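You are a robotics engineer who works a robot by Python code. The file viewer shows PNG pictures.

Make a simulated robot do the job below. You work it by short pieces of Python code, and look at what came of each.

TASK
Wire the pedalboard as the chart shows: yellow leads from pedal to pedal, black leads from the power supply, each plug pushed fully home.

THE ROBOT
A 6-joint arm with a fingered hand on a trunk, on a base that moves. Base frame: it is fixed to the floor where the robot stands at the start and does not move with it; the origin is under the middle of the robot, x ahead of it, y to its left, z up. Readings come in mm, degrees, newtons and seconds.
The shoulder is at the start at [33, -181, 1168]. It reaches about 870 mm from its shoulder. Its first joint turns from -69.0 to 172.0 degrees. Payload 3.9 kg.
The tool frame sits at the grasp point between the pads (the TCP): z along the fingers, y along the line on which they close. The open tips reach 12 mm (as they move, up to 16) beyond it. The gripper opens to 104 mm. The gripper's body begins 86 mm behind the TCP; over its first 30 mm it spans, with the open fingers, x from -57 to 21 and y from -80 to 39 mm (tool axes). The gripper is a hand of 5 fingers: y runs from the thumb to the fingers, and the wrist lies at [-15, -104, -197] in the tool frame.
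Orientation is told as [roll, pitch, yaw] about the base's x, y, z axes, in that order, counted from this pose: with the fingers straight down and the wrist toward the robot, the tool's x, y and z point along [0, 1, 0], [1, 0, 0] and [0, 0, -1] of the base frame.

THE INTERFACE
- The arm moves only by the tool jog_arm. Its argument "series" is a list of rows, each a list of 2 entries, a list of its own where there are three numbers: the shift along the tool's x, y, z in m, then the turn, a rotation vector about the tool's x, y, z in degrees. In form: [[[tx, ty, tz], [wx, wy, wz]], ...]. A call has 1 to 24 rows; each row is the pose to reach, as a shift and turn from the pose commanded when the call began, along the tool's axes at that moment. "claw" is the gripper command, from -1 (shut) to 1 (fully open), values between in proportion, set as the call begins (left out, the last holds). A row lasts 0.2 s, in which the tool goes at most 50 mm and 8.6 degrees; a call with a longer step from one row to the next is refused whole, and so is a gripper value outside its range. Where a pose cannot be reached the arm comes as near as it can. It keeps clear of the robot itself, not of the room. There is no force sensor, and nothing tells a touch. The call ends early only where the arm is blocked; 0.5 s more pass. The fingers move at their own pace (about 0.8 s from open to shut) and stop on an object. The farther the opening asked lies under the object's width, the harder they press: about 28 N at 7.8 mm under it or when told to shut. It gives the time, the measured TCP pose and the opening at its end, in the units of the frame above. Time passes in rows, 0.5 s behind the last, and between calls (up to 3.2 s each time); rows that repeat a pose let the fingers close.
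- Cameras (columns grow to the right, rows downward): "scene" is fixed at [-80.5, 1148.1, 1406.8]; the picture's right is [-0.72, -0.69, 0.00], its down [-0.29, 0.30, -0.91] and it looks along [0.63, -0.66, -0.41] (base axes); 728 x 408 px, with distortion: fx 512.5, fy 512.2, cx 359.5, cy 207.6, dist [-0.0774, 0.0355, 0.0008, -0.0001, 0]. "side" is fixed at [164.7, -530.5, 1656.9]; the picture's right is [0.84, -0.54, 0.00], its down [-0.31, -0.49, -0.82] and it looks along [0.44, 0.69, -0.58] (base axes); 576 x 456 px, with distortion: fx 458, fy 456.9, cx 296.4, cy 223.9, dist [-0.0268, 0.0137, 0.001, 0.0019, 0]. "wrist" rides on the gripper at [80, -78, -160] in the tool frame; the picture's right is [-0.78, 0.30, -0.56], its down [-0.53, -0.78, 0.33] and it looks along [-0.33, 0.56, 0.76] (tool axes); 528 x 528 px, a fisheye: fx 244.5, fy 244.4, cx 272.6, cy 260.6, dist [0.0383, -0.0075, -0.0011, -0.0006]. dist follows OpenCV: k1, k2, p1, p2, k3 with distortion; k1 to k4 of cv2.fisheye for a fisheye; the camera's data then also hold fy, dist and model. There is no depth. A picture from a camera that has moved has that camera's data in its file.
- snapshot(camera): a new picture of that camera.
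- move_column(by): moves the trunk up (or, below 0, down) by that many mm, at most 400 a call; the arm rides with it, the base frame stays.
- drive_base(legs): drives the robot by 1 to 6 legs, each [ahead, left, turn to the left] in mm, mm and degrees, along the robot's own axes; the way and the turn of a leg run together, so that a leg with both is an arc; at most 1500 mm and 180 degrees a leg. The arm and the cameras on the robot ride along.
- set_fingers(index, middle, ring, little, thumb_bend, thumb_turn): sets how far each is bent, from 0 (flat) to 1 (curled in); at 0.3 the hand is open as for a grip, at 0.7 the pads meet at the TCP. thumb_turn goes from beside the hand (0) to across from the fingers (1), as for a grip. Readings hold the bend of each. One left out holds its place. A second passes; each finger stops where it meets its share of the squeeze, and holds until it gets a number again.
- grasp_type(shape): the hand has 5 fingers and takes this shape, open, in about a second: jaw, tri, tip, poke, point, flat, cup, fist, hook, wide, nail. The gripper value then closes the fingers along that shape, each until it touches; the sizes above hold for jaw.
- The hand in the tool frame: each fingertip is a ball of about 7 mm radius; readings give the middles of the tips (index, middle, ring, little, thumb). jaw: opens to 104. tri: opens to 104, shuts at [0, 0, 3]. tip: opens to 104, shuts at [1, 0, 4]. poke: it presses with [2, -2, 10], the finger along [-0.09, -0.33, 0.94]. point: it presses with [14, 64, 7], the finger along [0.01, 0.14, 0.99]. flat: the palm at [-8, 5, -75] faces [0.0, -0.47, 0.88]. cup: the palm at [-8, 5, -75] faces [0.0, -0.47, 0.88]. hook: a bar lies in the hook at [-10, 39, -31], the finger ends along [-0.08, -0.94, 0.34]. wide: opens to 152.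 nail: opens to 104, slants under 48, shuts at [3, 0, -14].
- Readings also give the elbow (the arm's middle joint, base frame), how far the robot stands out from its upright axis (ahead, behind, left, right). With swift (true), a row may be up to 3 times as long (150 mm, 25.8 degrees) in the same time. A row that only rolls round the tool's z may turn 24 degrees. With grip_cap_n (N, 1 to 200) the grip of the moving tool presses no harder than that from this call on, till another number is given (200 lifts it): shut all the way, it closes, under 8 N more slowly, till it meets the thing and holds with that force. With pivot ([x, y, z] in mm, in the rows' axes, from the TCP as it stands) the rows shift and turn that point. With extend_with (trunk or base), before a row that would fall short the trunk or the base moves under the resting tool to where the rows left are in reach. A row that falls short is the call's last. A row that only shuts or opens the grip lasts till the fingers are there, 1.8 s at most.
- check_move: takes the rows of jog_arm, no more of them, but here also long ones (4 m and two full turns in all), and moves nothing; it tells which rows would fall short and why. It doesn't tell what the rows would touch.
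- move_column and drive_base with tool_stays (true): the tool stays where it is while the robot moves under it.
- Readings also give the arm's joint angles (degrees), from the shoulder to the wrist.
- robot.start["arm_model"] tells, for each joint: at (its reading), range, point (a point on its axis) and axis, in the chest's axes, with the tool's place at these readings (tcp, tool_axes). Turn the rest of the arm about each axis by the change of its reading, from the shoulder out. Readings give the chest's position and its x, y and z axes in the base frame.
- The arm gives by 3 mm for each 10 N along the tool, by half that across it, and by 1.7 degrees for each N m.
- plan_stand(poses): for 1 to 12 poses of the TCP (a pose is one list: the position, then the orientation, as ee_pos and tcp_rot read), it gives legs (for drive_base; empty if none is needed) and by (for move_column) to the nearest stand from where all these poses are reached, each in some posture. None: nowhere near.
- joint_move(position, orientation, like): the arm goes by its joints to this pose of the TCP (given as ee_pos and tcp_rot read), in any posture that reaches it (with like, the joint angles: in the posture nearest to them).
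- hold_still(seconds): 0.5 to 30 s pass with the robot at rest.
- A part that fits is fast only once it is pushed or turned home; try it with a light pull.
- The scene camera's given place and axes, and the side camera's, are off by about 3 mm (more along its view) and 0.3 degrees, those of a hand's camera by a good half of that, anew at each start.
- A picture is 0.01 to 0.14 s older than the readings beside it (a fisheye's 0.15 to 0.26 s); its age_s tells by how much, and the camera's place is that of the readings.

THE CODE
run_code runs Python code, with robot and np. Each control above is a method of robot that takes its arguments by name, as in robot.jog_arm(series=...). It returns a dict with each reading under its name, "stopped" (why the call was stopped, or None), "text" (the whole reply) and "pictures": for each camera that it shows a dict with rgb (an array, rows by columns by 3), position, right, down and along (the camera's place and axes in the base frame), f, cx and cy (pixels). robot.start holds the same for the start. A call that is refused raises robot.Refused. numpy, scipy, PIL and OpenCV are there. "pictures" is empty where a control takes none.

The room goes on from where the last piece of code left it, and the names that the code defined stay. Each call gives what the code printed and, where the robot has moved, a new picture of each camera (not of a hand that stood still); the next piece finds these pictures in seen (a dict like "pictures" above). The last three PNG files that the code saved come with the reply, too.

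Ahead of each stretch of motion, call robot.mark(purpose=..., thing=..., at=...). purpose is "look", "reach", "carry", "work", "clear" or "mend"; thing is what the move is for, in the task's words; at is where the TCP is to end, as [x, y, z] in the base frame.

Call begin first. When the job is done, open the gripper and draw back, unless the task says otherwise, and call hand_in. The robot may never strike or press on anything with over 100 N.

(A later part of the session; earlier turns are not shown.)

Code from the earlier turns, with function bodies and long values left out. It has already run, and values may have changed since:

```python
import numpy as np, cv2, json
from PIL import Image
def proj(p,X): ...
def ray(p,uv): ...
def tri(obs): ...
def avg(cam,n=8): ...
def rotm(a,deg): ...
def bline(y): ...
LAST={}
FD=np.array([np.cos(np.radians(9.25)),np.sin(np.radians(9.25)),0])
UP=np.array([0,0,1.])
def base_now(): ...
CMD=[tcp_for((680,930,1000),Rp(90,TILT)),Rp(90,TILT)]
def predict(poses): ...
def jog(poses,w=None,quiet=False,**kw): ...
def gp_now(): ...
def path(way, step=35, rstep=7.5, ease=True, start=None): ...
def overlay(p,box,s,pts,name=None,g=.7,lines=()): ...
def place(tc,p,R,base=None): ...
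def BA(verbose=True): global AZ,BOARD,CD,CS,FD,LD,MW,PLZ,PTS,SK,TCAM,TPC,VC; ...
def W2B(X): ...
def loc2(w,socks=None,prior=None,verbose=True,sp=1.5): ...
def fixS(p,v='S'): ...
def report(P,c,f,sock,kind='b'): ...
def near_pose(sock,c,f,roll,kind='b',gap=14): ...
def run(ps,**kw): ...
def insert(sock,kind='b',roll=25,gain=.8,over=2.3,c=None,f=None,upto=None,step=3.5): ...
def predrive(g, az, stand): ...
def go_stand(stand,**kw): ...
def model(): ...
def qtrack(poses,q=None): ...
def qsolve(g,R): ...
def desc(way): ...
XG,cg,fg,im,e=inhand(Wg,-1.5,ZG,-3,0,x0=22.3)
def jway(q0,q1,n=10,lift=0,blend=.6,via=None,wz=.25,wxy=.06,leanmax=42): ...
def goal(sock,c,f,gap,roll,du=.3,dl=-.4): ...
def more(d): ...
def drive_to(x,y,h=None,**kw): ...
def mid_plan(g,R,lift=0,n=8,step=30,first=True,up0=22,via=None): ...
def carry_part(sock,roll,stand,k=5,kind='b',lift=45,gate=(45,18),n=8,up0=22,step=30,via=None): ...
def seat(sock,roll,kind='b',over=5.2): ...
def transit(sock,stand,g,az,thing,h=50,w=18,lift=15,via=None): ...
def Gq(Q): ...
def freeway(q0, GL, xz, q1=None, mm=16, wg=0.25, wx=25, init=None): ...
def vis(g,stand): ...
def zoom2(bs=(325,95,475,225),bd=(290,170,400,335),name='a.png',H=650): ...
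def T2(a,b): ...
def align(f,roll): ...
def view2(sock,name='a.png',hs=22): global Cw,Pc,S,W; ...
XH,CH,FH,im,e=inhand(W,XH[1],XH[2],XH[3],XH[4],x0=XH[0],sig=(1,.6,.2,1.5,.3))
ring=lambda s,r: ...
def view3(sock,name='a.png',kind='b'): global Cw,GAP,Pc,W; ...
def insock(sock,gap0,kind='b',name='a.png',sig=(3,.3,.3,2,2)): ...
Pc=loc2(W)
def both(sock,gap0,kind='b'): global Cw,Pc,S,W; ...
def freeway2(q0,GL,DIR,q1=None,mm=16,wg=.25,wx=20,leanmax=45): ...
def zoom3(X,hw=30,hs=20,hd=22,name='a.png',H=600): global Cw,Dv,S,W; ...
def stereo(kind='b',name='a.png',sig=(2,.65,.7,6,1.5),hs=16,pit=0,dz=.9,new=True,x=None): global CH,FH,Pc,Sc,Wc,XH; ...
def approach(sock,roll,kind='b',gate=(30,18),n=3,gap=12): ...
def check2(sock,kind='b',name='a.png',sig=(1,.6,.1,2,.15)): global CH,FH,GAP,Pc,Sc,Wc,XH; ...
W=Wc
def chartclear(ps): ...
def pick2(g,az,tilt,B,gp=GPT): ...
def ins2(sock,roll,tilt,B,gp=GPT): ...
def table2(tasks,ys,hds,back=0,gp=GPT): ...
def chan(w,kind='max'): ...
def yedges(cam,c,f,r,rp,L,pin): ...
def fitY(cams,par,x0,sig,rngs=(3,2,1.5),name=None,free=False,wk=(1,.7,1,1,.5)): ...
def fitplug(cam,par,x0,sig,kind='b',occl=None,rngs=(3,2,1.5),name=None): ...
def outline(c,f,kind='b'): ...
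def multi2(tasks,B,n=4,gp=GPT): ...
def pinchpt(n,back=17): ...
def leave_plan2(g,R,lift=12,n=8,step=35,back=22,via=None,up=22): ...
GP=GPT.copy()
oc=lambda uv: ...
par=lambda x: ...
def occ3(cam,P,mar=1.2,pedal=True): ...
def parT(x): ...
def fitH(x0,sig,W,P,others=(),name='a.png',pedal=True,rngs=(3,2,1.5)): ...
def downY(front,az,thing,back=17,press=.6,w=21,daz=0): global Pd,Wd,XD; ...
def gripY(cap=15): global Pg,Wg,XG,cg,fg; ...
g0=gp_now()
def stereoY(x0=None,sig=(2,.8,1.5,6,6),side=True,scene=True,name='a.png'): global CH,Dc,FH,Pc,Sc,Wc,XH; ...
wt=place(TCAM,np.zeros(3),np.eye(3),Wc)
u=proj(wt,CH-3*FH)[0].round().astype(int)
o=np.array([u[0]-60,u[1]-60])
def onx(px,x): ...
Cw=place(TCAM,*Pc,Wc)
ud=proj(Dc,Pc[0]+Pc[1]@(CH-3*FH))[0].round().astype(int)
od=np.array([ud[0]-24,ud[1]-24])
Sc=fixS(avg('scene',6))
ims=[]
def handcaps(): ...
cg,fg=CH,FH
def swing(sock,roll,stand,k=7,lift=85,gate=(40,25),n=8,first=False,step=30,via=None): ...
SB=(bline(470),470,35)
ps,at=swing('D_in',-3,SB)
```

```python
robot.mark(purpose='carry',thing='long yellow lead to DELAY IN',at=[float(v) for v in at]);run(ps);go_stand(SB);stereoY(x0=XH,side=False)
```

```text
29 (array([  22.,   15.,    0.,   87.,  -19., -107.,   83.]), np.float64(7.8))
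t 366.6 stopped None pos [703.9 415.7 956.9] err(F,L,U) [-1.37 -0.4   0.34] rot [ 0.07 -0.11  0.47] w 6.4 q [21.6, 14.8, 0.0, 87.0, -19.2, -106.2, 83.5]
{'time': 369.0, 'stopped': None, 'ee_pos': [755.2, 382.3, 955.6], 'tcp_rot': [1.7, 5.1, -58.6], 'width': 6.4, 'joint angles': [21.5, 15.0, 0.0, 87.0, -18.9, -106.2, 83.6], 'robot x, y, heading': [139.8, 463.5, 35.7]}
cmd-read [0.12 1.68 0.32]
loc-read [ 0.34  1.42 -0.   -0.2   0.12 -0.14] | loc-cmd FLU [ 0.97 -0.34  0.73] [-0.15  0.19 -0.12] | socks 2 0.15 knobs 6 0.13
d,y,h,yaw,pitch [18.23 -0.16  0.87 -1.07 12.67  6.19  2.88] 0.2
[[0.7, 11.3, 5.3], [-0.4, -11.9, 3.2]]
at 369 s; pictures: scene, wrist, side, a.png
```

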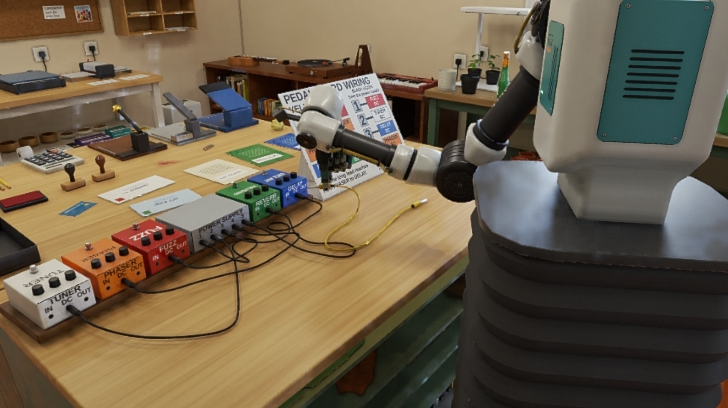

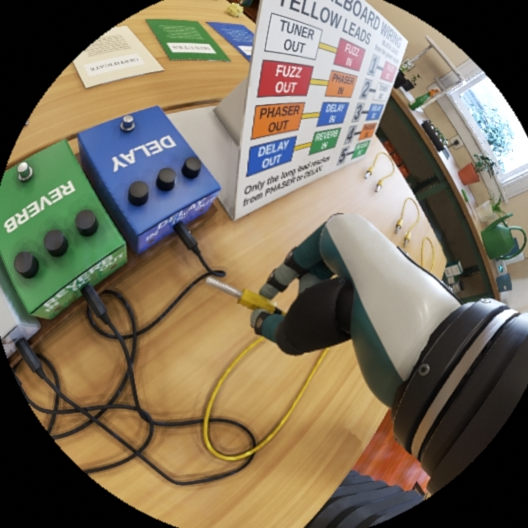

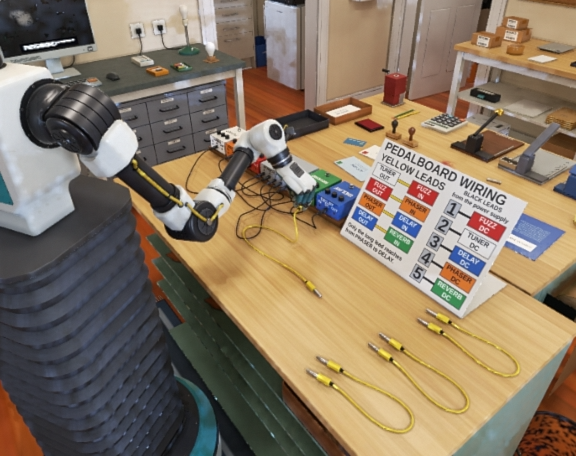

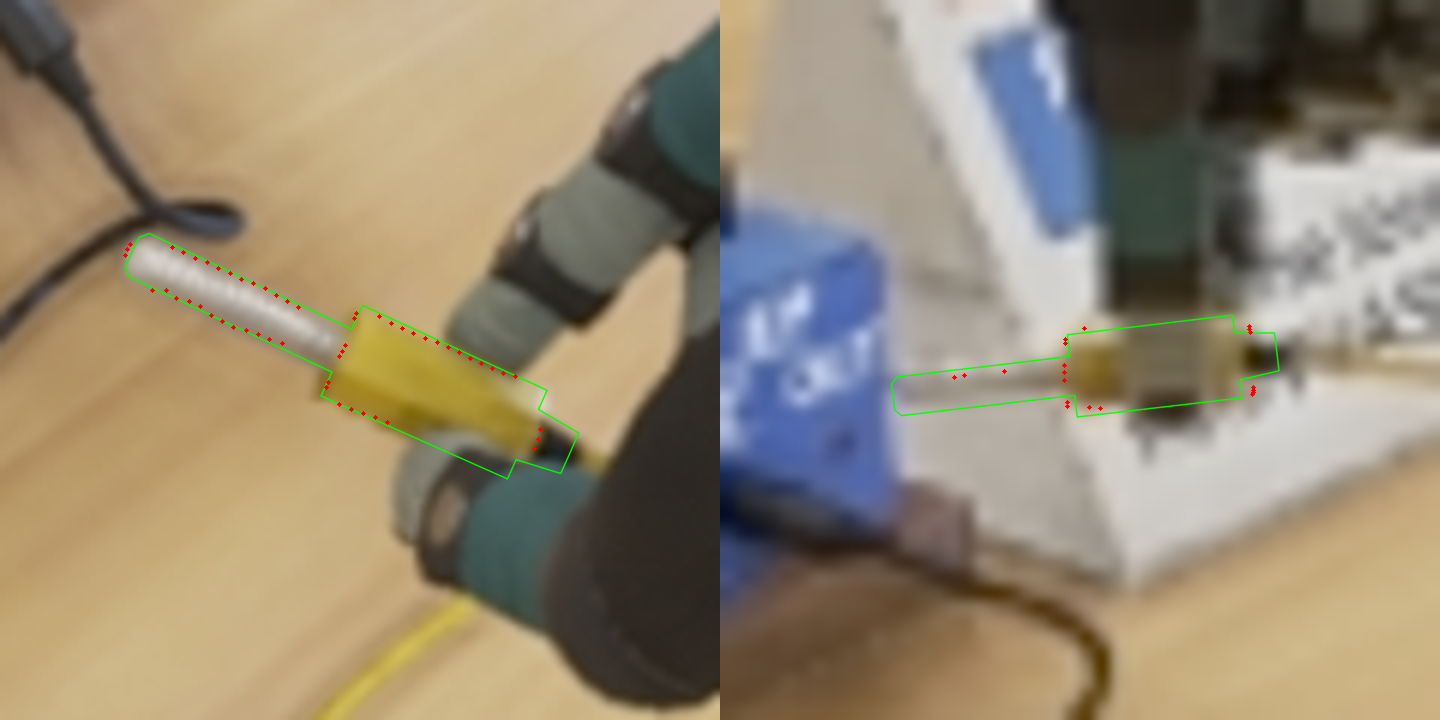

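```python
def seats(lst,W_,P_,name='c.png'):
    global W,Cw
    W=W_;Cw=place(TCAM,*P_,W_);ims=[]
    for s_ in lst:
        u=proj(Cw,SK[s_]-8*FD)[0].round().astype(int);k='b' if s_[0]=='S' or s_.endswith('dc') else 'y'
        a=overlay(Cw,(u[0]-24,u[1]-24,u[0]+24,u[1]+24),9,[],g=.6);b=overlay(Cw,(u[0]-24,u[1]-24,u[0]+24,u[1]+24),9,[],g=.6,lines=[outline(SK[s_],FD,k)(Cw)]);cv2.putText(a,s_,(5,20),0,.7,(255,0,0),2);ims.append(np.vstack([a,b]))
    Image.fromarray(np.hstack(ims)).save(name)
seats(['S5','R_dc','D_dc'],Wc,Pc)
cg,fg=CH,FH
ps=approach('D_in',-3,kind='y',gate=(15,14),n=2,gap=9);assert predict(ps)[1]>4
robot.mark(purpose='carry',thing='long yellow lead to DELAY IN',at=[float(v) for v in ps[-1][0]]);run(ps);stereoY(x0=XH,sig=(1,.8,.6,3,2.5),side=False);cw,fw=report(Pc,CH,FH,'D_in','y')
```

```text
[773. 396. 933.] FLU [ -85. -228.   32.] az 18 lean 7 xz 0.12
   [782. 415. 917.] FLU [ -73. -211.   15.] az 9 lean 13 xz 0.22
   [797. 418. 903.] FLU [ -58. -211.    1.] az 9 lean 13 xz 0.22
(array([ 32.,   6.,   0.,  58., -36., -95., 116.]), np.float64(9.6)) [(array([ 42.38,   7.45,   0.  ,  39.12, -36.1 , -88.06, 119.29]), np.float64(26.939605351672284))]
6 (array([ 32.,   6.,   0.,  58., -36., -95., 116.]), np.float64(9.6))
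t 370.6 stopped None pos [795.7 418.5 906.5] err(F,L,U) [0.94 0.78 0.32] rot [-0.3  -0.02 -0.13] w 6.4 q [31.6, 6.4, 0.0, 57.7, -36.2, -95.4, 116.2]
loc-read [-0.47 -0.71 -0.87 -0.19 -0.19 -0.23] | loc-cmd FLU [ 1.04 -0.46 -0.4 ] [-0.42 -0.18 -0.38] | socks 0  knobs 6 0.18
d,y,h,yaw,pitch [18.91 -1.43 -0.91 -2.48 13.06  6.56  3.37] 0.13
[[0.7, 11.3, 5.3], [-0.4, -11.9, 3.2]]
tip-socket FLU [-8.01  1.94  0.98] front [-38.2    1.43   1.17] dir L,U deg [ 0.97 -0.36]
at 371 s; pictures: scene, wrist, side, c.png, a.png
```

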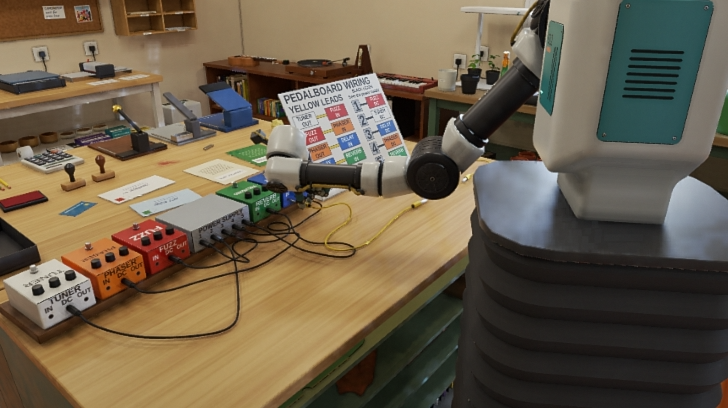

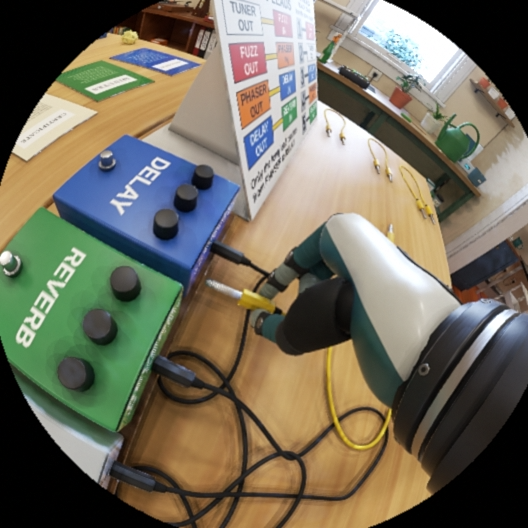

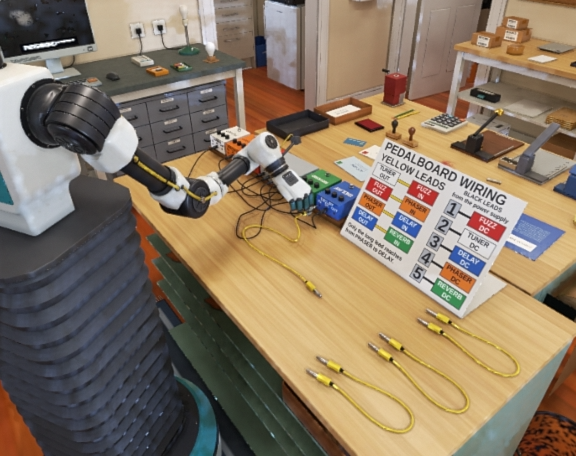

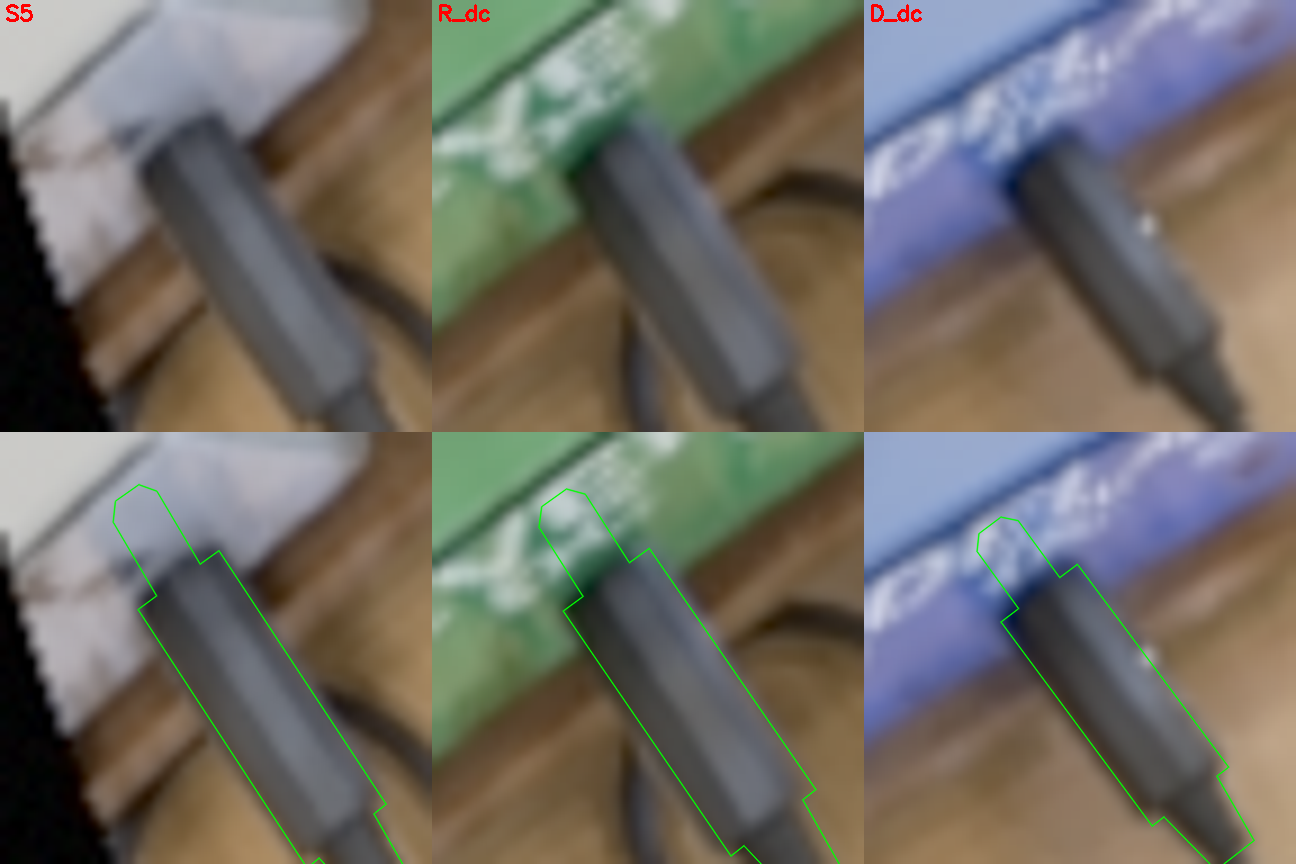

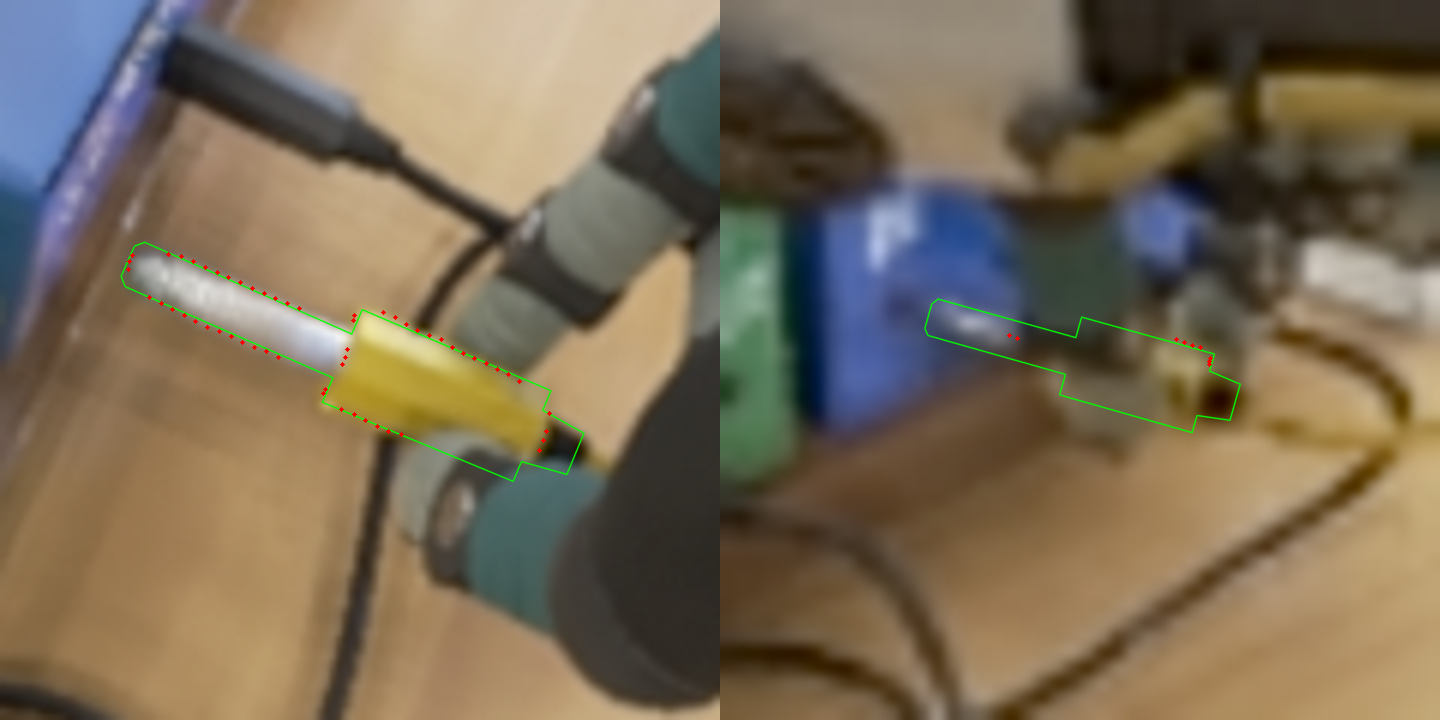

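```python
import inspect
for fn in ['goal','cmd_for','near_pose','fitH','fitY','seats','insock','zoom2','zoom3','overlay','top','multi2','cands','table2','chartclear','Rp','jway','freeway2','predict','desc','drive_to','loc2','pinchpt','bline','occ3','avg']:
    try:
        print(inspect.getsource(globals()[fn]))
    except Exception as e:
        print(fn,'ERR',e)
from PIL import Image
for c,n in (('scene','a.png'),('side','b.png'),('wrist','c.png')):
    im=avg(c,4)['rgb'];Image.fromarray(np.clip(im,0,255).astype(np.uint8)).resize((im.shape[1]*2,im.shape[0]*2),Image.LANCZOS).save(n)
```

```text
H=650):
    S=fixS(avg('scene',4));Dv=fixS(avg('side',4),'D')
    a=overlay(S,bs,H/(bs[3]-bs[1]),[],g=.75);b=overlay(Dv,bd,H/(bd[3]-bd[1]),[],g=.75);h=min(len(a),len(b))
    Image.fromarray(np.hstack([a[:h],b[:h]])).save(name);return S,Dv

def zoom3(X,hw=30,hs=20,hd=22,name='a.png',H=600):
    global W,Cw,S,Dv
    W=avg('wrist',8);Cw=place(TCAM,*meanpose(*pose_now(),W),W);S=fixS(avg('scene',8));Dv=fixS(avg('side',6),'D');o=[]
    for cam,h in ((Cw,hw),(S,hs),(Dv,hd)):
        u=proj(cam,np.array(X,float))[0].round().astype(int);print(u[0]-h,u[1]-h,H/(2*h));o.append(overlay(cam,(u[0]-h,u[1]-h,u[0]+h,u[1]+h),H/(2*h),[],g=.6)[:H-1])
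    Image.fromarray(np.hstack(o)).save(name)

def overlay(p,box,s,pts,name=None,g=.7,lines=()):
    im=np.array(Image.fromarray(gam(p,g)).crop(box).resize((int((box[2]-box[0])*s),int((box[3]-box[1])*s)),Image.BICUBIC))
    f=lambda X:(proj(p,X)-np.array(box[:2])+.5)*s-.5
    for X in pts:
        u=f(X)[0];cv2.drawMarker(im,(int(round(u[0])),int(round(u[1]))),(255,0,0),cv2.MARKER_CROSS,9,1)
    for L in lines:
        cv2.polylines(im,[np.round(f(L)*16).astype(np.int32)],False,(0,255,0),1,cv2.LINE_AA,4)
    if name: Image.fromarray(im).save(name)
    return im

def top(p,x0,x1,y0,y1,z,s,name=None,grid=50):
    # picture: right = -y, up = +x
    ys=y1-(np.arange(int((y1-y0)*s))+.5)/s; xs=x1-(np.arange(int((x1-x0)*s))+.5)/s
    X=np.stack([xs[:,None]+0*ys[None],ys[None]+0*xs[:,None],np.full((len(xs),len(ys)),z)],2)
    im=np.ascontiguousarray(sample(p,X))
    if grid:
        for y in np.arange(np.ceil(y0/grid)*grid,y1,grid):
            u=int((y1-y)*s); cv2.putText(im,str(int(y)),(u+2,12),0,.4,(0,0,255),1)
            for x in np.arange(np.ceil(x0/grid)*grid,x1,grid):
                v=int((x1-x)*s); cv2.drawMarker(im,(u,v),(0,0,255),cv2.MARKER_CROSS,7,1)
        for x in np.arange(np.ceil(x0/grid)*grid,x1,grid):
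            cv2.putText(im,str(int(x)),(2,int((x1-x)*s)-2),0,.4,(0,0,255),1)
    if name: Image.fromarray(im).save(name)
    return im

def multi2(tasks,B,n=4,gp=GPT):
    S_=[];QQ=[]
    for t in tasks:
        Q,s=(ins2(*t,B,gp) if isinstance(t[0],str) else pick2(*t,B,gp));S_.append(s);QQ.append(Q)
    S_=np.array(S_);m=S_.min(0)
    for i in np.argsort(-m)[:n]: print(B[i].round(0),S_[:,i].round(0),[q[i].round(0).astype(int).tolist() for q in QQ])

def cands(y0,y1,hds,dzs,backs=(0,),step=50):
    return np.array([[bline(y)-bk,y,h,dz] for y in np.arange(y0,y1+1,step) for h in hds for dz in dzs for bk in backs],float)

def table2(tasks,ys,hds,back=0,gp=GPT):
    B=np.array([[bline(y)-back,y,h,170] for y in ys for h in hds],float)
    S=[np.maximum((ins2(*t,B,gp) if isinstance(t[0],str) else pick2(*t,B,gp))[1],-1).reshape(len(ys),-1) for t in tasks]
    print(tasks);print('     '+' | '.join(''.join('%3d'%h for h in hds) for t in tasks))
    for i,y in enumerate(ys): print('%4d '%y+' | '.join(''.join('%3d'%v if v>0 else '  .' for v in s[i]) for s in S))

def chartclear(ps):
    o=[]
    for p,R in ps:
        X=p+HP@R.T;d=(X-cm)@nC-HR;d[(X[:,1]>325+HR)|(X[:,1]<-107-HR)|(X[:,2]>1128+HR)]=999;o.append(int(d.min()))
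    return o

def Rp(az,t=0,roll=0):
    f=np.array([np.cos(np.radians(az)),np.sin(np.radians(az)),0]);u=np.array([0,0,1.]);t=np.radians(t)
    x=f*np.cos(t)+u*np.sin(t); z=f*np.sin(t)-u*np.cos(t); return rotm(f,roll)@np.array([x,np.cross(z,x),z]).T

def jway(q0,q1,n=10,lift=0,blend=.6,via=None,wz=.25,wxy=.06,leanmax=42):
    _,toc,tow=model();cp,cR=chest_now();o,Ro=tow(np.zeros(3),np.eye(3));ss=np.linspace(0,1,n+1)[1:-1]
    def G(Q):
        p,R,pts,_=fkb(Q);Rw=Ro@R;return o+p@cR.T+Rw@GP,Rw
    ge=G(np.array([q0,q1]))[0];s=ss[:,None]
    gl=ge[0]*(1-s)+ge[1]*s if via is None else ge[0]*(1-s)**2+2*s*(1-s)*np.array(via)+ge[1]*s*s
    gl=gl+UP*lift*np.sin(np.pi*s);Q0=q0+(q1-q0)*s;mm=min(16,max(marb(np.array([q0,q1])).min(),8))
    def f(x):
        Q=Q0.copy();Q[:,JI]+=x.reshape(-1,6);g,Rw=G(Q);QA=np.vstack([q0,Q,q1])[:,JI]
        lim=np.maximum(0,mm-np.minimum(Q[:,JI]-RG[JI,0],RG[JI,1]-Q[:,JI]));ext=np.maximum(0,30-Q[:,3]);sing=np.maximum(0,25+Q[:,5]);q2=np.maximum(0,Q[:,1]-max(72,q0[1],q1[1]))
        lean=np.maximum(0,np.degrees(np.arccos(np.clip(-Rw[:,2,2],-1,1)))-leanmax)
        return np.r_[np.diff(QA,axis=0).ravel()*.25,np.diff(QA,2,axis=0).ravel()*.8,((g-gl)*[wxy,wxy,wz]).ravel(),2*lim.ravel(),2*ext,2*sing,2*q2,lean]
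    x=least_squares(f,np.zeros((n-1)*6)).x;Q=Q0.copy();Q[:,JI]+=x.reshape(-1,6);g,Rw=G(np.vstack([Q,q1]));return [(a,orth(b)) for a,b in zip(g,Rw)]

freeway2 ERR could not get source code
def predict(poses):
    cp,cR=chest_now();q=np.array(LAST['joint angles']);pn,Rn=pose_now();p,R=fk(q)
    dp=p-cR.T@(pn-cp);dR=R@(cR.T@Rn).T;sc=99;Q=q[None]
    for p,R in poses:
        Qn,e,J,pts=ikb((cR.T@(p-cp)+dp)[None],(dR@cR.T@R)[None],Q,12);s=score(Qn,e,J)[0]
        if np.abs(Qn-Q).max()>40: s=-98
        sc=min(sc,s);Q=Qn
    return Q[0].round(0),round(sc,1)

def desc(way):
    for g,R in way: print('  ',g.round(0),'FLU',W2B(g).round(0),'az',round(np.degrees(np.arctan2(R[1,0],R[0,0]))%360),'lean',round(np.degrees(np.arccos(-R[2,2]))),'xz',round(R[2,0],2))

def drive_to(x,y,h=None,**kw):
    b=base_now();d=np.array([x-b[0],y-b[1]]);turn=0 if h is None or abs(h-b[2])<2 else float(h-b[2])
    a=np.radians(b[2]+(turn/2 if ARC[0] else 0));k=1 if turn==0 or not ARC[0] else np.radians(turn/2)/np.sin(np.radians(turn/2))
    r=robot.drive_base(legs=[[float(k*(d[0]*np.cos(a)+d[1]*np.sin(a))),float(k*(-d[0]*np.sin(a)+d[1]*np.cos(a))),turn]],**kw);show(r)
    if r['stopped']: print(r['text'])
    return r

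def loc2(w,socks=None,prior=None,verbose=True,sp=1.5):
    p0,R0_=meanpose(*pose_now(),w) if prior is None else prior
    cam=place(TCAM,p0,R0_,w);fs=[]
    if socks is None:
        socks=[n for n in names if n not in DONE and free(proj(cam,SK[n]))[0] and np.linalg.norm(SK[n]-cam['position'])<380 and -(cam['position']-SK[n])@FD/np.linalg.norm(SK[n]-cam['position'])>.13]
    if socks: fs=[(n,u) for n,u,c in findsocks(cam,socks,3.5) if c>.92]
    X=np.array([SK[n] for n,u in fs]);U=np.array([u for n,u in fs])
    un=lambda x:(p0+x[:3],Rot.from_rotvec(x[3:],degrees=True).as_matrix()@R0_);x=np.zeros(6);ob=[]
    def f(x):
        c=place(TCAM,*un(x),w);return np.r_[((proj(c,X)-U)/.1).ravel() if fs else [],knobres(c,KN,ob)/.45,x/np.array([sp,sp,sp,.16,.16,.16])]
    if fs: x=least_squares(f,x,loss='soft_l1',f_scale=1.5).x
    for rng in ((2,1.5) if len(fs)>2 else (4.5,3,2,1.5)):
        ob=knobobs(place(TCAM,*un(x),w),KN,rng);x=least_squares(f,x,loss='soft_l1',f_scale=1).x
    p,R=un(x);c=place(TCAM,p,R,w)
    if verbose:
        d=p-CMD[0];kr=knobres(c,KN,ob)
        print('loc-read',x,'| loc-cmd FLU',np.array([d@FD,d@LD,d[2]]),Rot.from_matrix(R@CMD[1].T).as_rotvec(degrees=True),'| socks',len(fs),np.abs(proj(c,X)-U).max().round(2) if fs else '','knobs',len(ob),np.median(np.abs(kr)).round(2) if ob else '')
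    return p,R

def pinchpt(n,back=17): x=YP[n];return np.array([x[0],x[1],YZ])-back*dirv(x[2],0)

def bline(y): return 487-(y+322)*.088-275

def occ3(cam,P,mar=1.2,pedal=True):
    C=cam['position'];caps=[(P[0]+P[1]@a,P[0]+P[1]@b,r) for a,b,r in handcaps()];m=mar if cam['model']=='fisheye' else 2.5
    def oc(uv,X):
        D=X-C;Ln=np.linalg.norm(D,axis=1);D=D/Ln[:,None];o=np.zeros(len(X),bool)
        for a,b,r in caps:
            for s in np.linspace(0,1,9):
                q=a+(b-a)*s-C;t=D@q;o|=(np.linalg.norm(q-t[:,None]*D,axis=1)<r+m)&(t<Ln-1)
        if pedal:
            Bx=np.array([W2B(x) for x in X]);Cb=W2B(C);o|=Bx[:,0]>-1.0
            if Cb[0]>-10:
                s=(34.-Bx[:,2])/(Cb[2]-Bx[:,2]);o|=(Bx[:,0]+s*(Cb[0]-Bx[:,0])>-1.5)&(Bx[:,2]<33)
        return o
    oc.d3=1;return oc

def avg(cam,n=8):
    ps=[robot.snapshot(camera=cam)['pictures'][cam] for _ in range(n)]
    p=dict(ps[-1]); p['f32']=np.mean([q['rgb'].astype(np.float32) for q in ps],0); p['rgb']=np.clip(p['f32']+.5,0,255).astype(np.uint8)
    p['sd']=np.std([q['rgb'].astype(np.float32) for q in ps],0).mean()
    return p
at 371 s; pictures: a.png, b.png, c.png
```

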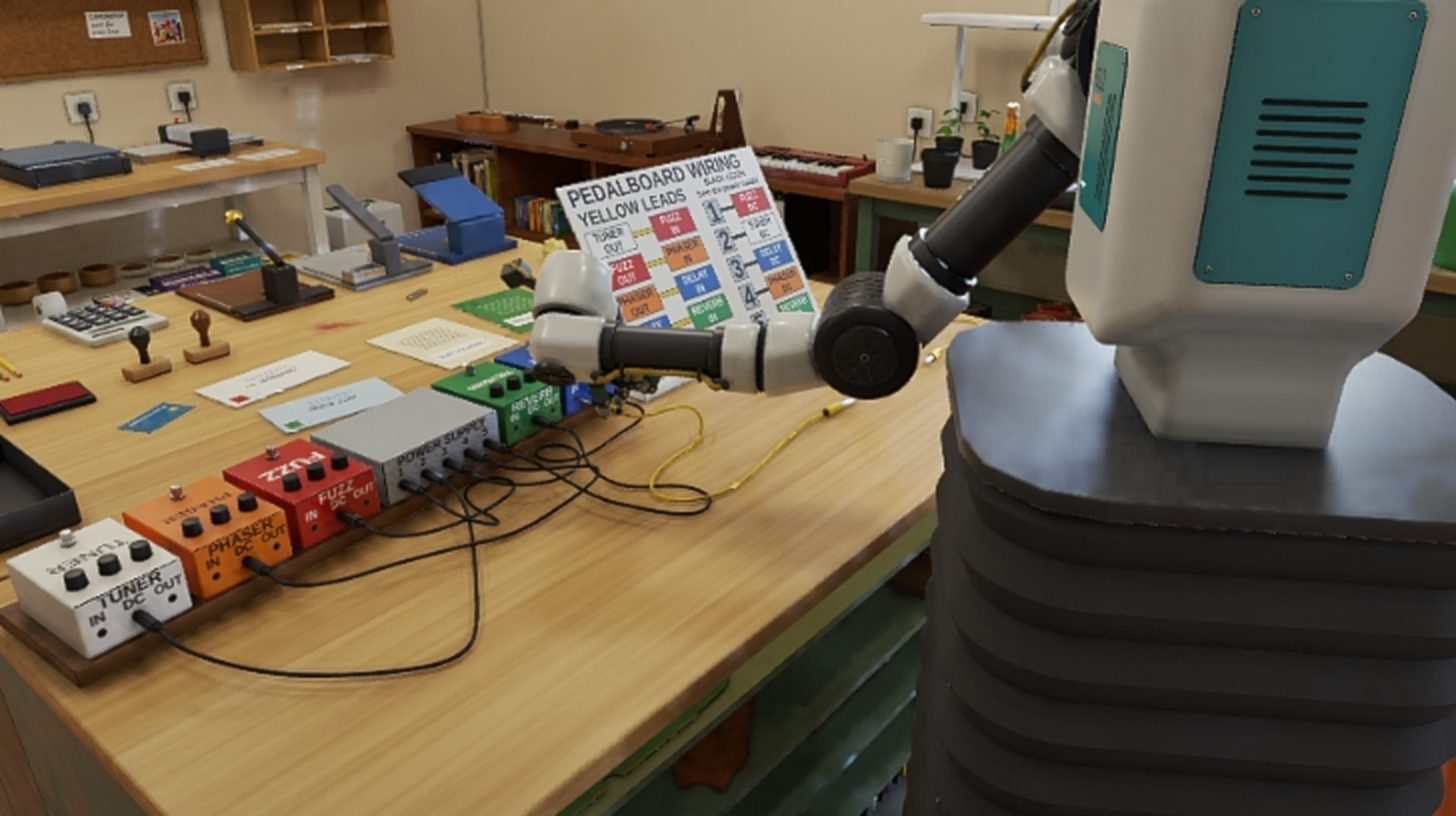

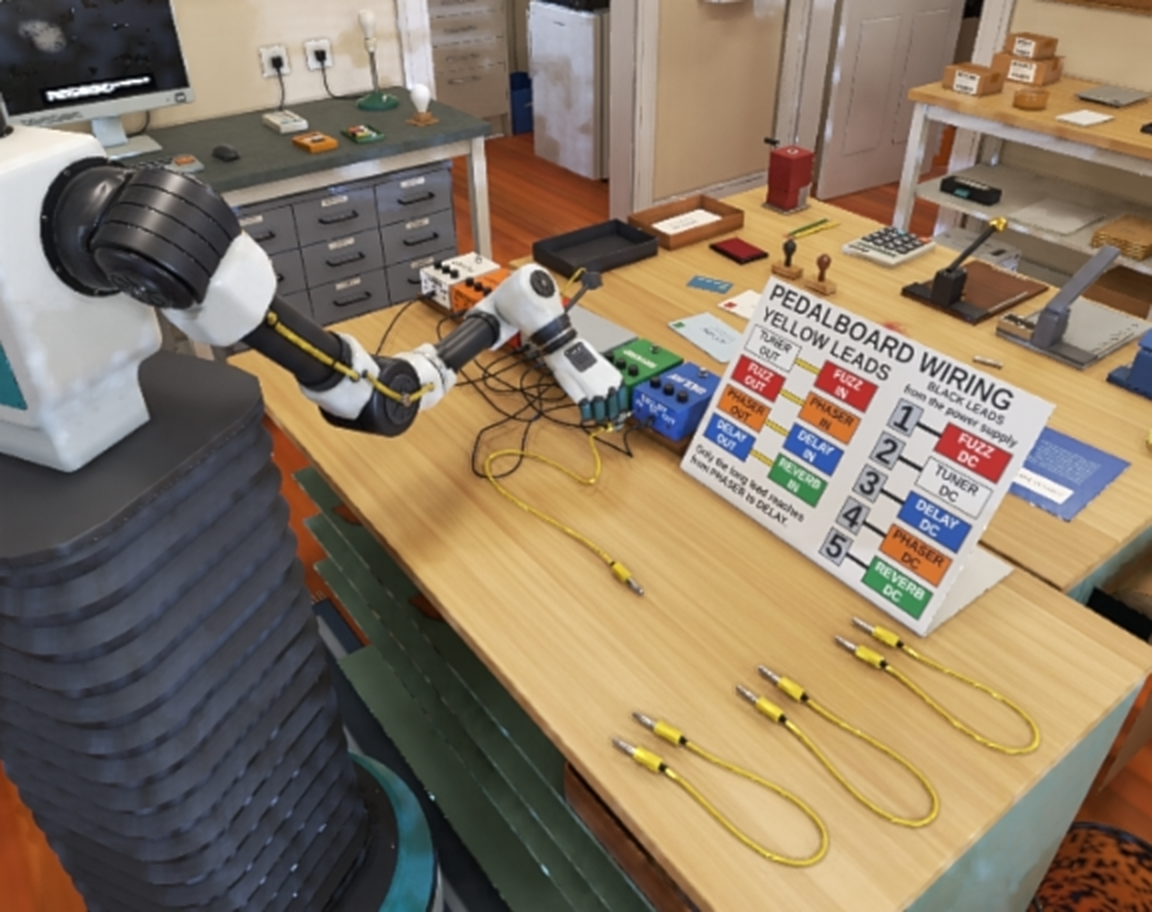

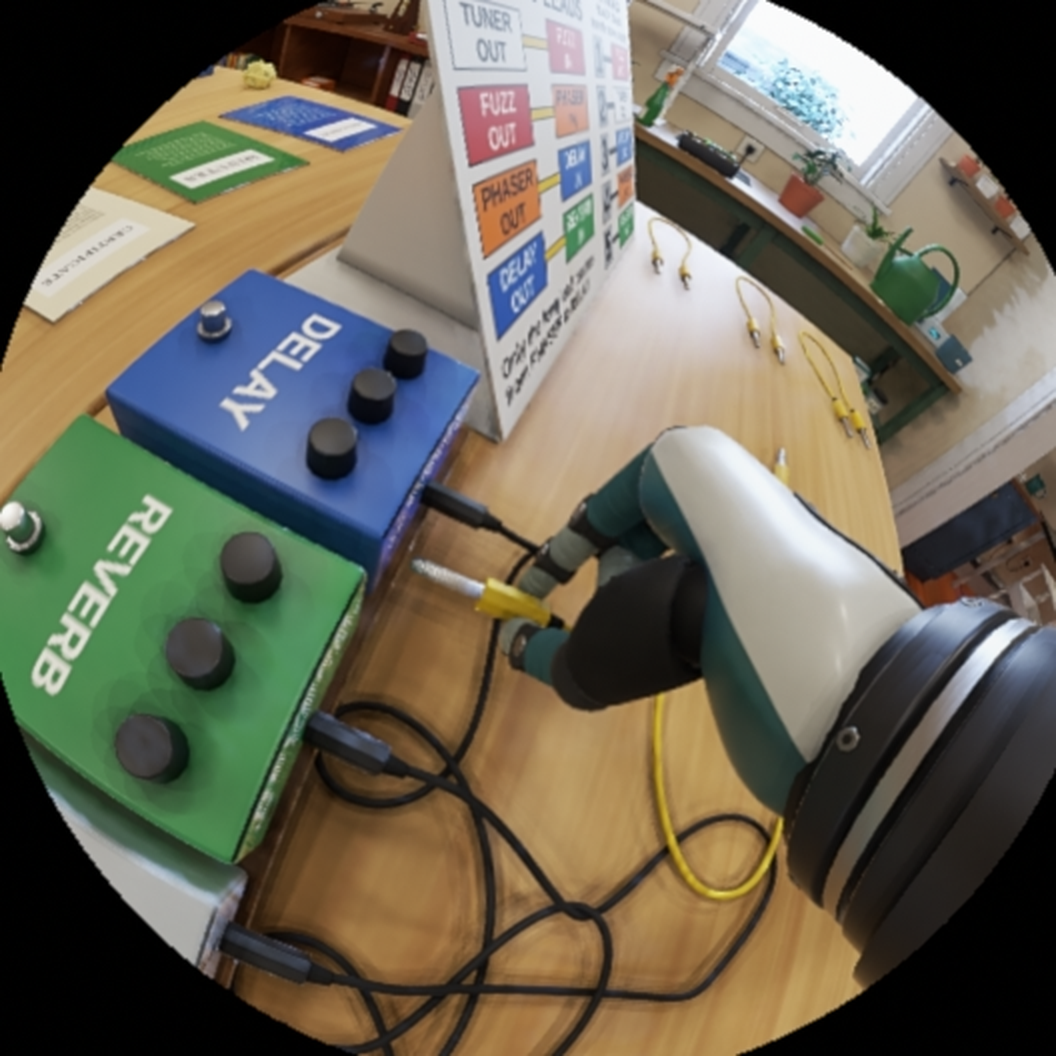

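```python
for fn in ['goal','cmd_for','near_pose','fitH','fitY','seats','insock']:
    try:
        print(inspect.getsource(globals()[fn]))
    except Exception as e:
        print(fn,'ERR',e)
XH0=XH.copy();print(XH0)
stereoY(x0=XH0,sig=(1,.8,1,3,2.5),side=True);report(Pc,CH,FH,'D_in','y')
```

```text
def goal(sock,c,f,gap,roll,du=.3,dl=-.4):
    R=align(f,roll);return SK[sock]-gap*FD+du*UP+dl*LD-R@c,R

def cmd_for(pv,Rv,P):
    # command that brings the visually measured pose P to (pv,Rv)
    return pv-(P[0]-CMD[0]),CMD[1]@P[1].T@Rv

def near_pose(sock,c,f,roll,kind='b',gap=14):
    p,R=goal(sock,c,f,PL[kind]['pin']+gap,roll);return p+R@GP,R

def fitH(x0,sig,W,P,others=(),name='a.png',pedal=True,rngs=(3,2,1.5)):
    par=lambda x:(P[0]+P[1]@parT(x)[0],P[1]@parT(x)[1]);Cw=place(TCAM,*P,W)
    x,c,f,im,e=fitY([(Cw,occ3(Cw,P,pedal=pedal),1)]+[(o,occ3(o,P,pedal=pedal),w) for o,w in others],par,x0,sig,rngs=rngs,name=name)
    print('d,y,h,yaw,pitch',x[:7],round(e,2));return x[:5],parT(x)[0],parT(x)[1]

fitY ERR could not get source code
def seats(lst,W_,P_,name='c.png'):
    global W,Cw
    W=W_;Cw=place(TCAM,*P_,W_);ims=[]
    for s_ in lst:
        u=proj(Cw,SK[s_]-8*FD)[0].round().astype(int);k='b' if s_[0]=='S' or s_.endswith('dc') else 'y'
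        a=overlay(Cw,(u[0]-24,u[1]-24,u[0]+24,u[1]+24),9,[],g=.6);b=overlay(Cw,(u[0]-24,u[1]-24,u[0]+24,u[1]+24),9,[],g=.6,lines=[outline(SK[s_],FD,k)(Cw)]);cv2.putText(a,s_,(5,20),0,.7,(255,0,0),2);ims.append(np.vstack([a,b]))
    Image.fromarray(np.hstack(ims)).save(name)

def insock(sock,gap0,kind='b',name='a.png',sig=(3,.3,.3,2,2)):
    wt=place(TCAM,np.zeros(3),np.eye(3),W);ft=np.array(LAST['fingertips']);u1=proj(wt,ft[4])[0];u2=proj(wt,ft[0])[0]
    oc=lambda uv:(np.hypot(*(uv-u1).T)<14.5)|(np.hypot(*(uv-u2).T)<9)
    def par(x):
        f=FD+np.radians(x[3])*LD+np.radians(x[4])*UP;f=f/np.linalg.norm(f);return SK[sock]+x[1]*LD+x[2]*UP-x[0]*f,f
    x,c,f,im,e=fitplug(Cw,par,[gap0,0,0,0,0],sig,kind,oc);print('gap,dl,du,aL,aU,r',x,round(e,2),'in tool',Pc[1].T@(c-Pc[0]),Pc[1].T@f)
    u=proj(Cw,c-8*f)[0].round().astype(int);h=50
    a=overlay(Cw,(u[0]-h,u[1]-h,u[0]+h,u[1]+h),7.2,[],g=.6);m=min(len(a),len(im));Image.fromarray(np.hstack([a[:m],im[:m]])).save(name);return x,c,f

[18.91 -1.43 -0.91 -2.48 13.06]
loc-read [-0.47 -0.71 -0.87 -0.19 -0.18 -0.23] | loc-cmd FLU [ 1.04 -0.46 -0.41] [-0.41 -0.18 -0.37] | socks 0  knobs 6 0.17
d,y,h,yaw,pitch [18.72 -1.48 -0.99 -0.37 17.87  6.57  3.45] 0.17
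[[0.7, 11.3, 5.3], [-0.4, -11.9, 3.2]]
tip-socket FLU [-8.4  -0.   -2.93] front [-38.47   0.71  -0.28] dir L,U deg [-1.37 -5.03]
at 371 s; pictures: none, as the robot has not moved
```

View /tmp/a.png

```text
The path /tmp/a.png does not exist. Please provide a valid path.
```

```python
import os;print(os.getcwd(),os.listdir('.'))
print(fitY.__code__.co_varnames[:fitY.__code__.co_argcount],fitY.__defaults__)
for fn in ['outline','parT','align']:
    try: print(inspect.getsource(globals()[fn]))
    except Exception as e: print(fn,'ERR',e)
XH1=XH.copy()
Cw=place(TCAM,*Pc,Wc)
rows=[]
for X in (None,XH0,XH1):
    o=[]
    for cam,h in ((Cw,32),(Sc,20),(Dc,20)):
        u=proj(cam,SK['D_in']-32*FD)[0].round().astype(int)
        ln=[]
        if X is not None:
            c,f=parT(X);c=Pc[0]+Pc[1]@c;f=Pc[1]@f;ln=[np.array([c-27.5*f,c+30.2*f])]
        o.append(overlay(cam,(u[0]-h,u[1]-h//2,u[0]+h,u[1]+h//2),480/(2*h),[SK['D_in']],g=.7,lines=ln)[:238])
    rows.append(np.hstack(o))
Image.fromarray(np.vstack(rows)).save('d.png')
```

```text
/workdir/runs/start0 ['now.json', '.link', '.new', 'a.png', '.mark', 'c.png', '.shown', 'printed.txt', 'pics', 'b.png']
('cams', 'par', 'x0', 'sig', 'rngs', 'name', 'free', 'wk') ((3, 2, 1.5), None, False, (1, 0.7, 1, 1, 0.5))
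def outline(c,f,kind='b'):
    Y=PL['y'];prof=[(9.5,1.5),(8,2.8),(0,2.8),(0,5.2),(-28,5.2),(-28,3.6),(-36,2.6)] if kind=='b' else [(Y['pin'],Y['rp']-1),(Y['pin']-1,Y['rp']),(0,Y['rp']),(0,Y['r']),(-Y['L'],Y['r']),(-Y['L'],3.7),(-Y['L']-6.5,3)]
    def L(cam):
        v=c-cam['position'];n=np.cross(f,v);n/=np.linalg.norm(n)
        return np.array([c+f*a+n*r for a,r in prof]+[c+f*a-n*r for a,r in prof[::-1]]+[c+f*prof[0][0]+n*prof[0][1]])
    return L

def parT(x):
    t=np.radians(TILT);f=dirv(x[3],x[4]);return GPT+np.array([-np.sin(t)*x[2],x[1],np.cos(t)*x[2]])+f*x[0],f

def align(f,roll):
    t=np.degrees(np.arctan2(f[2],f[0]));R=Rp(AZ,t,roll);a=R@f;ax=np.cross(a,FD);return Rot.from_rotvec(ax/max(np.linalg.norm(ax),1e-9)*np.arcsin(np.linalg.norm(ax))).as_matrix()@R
at 371 s; pictures: d.png
```

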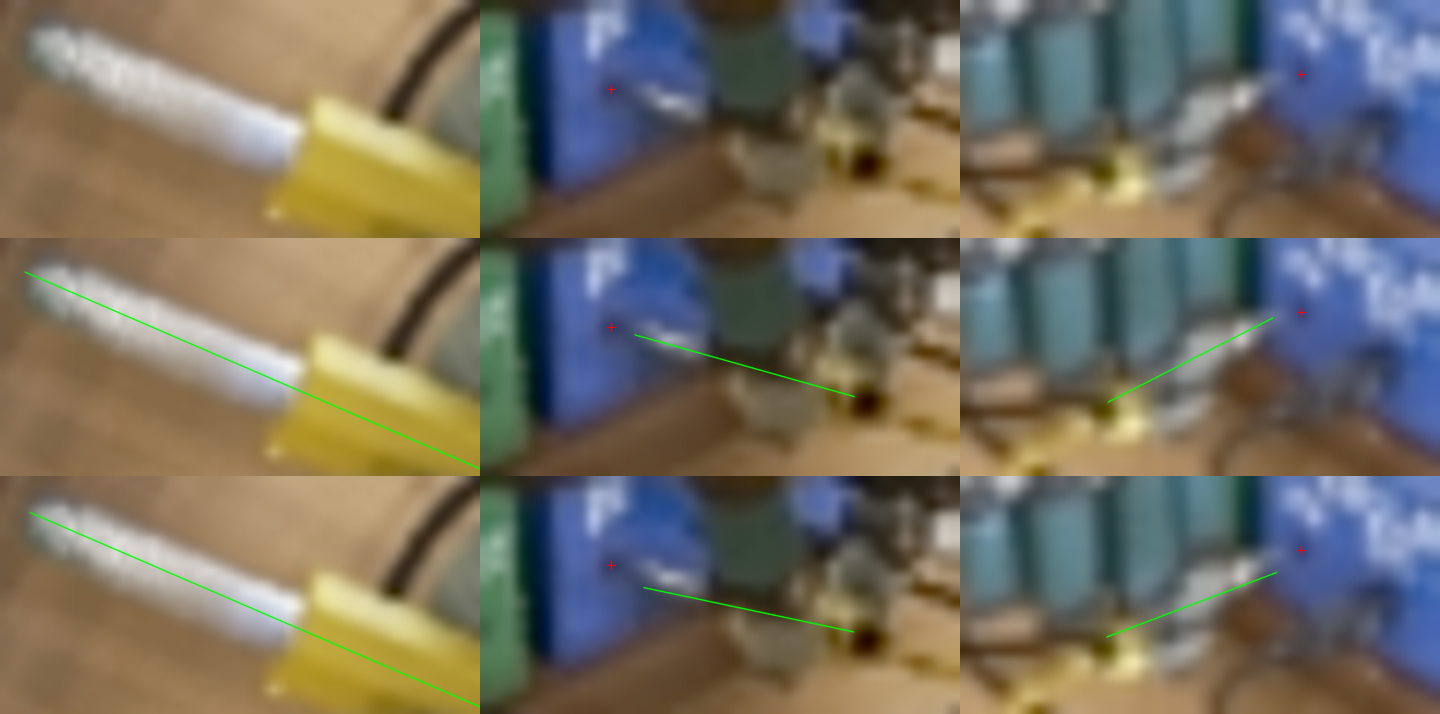

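```python
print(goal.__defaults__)
XH=XH0.copy();CH,FH=parT(XH);report(Pc,CH,FH,'D_in','y')
r=insert('D_in',kind='y',roll=-3,gain=.9,upto=18,step=4)
def lookH(sock,X=None,name='a.png',hw=40,hs=22):
    X=XH if X is None else X
    global Wc,Pc,Sc,Dc
    Wc=avg('wrist',6);Pc=loc2(Wc);Sc=fixS(avg('scene',8));Dc=fixS(avg('side',6),'D');Cw=place(TCAM,*Pc,Wc);rows=[]
    c,f=parT(X);c=Pc[0]+Pc[1]@c;f=Pc[1]@f
    for k in (0,1):
        o=[]
        for cam,h in ((Cw,hw),(Sc,hs),(Dc,hs)):
            u=proj(cam,(SK[sock]+c-20*f)/2)[0].round().astype(int)
            o.append(overlay(cam,(u[0]-h,u[1]-h*3//4,u[0]+h,u[1]+h*3//4),480/(2*h),[SK[sock]] if k else [],g=.7,lines=[outline(c,f,'y')(cam)] if k else [])[:345])
        rows.append(np.hstack(o))
    Image.fromarray(np.vstack(rows)).save(name);report(Pc,*parT(X),sock,'y')
lookH('D_in')
```

```text
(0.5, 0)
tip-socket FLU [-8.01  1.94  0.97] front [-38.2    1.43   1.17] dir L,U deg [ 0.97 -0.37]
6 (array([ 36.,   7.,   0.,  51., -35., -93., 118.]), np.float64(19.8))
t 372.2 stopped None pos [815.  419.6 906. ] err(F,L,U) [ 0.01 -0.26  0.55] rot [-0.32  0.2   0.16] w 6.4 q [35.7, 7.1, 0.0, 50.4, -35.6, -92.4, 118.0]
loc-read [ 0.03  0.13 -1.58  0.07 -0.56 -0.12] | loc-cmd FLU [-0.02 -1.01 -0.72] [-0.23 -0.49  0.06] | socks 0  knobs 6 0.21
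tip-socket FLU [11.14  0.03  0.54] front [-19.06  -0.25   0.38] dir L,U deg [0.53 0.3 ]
at 372 s; pictures: scene, wrist, side, a.png
```

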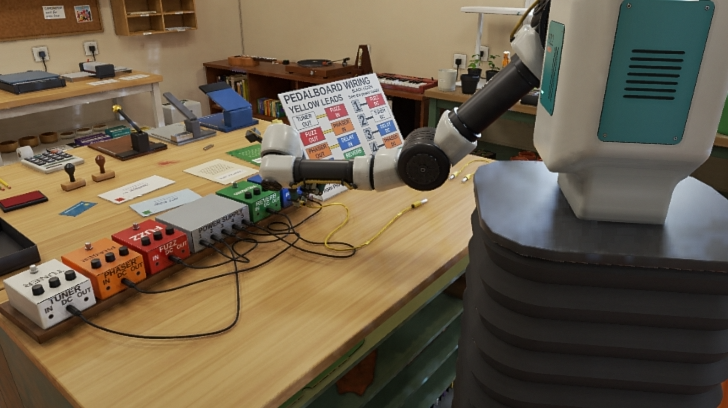

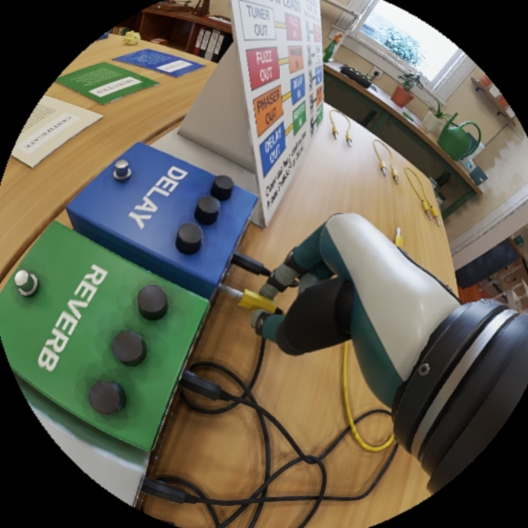

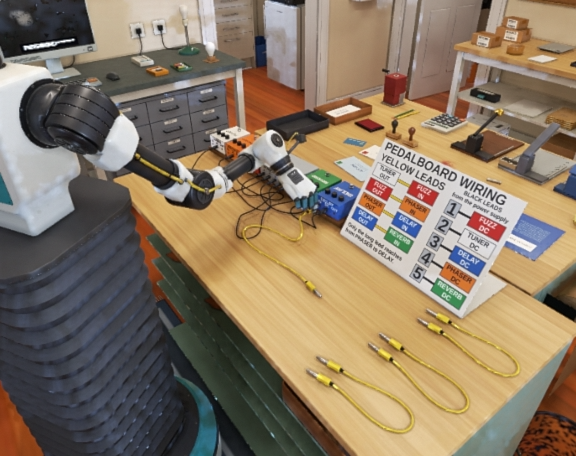

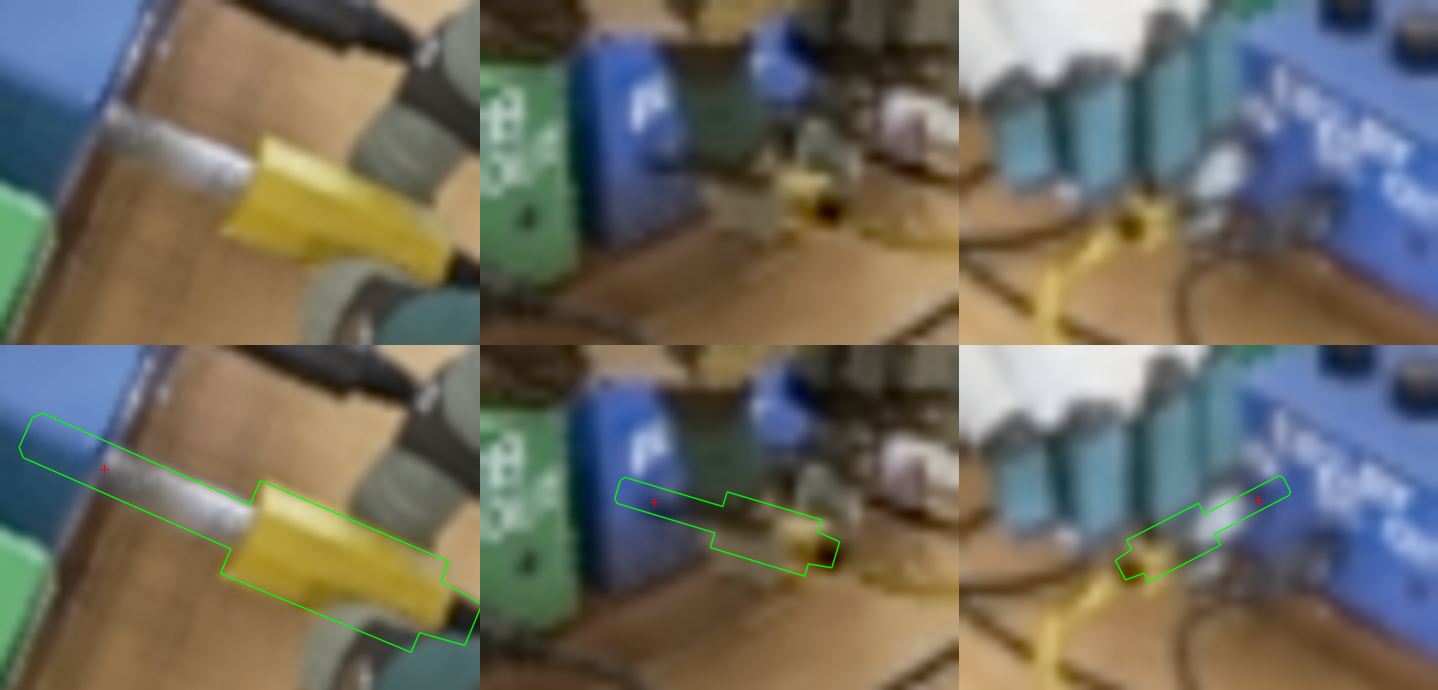

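```python
def push(sock,d,step=4):
    p0=CMD[0].copy();n=int(np.ceil(d/step));robot.mark(purpose='work',thing='push plug home in '+sock,at=[float(v) for v in p0+FD*d])
    return jog([(p0+FD*d*s,CMD[1]) for s in np.linspace(0,1,n+1)[1:]])
r=push('D_in',19+6)
lookH('D_in');seats(['D_in'],Wc,Pc)
```

```text
t 374.1 stopped None pos [834.5 423.3 906.6] err(F,L,U) [-5.15  0.25  1.15] rot [-0.14  0.42 -0.35] w 5.3 q [41.8, 7.7, 0.0, 39.9, -35.2, -88.7, 120.0]
loc-read [-0.74 -0.34 -0.04  0.1  -0.09 -0.06] | loc-cmd FLU [-6.29 -0.85  1.16] [ 0.01  0.36 -0.39] | socks 0  knobs 6 0.24
tip-socket FLU [29.84 -0.18  1.72] front [-0.36 -0.22  1.98] dir L,U deg [ 0.08 -0.49]
at 374 s; pictures: scene, wrist, side, a.png, c.png
```

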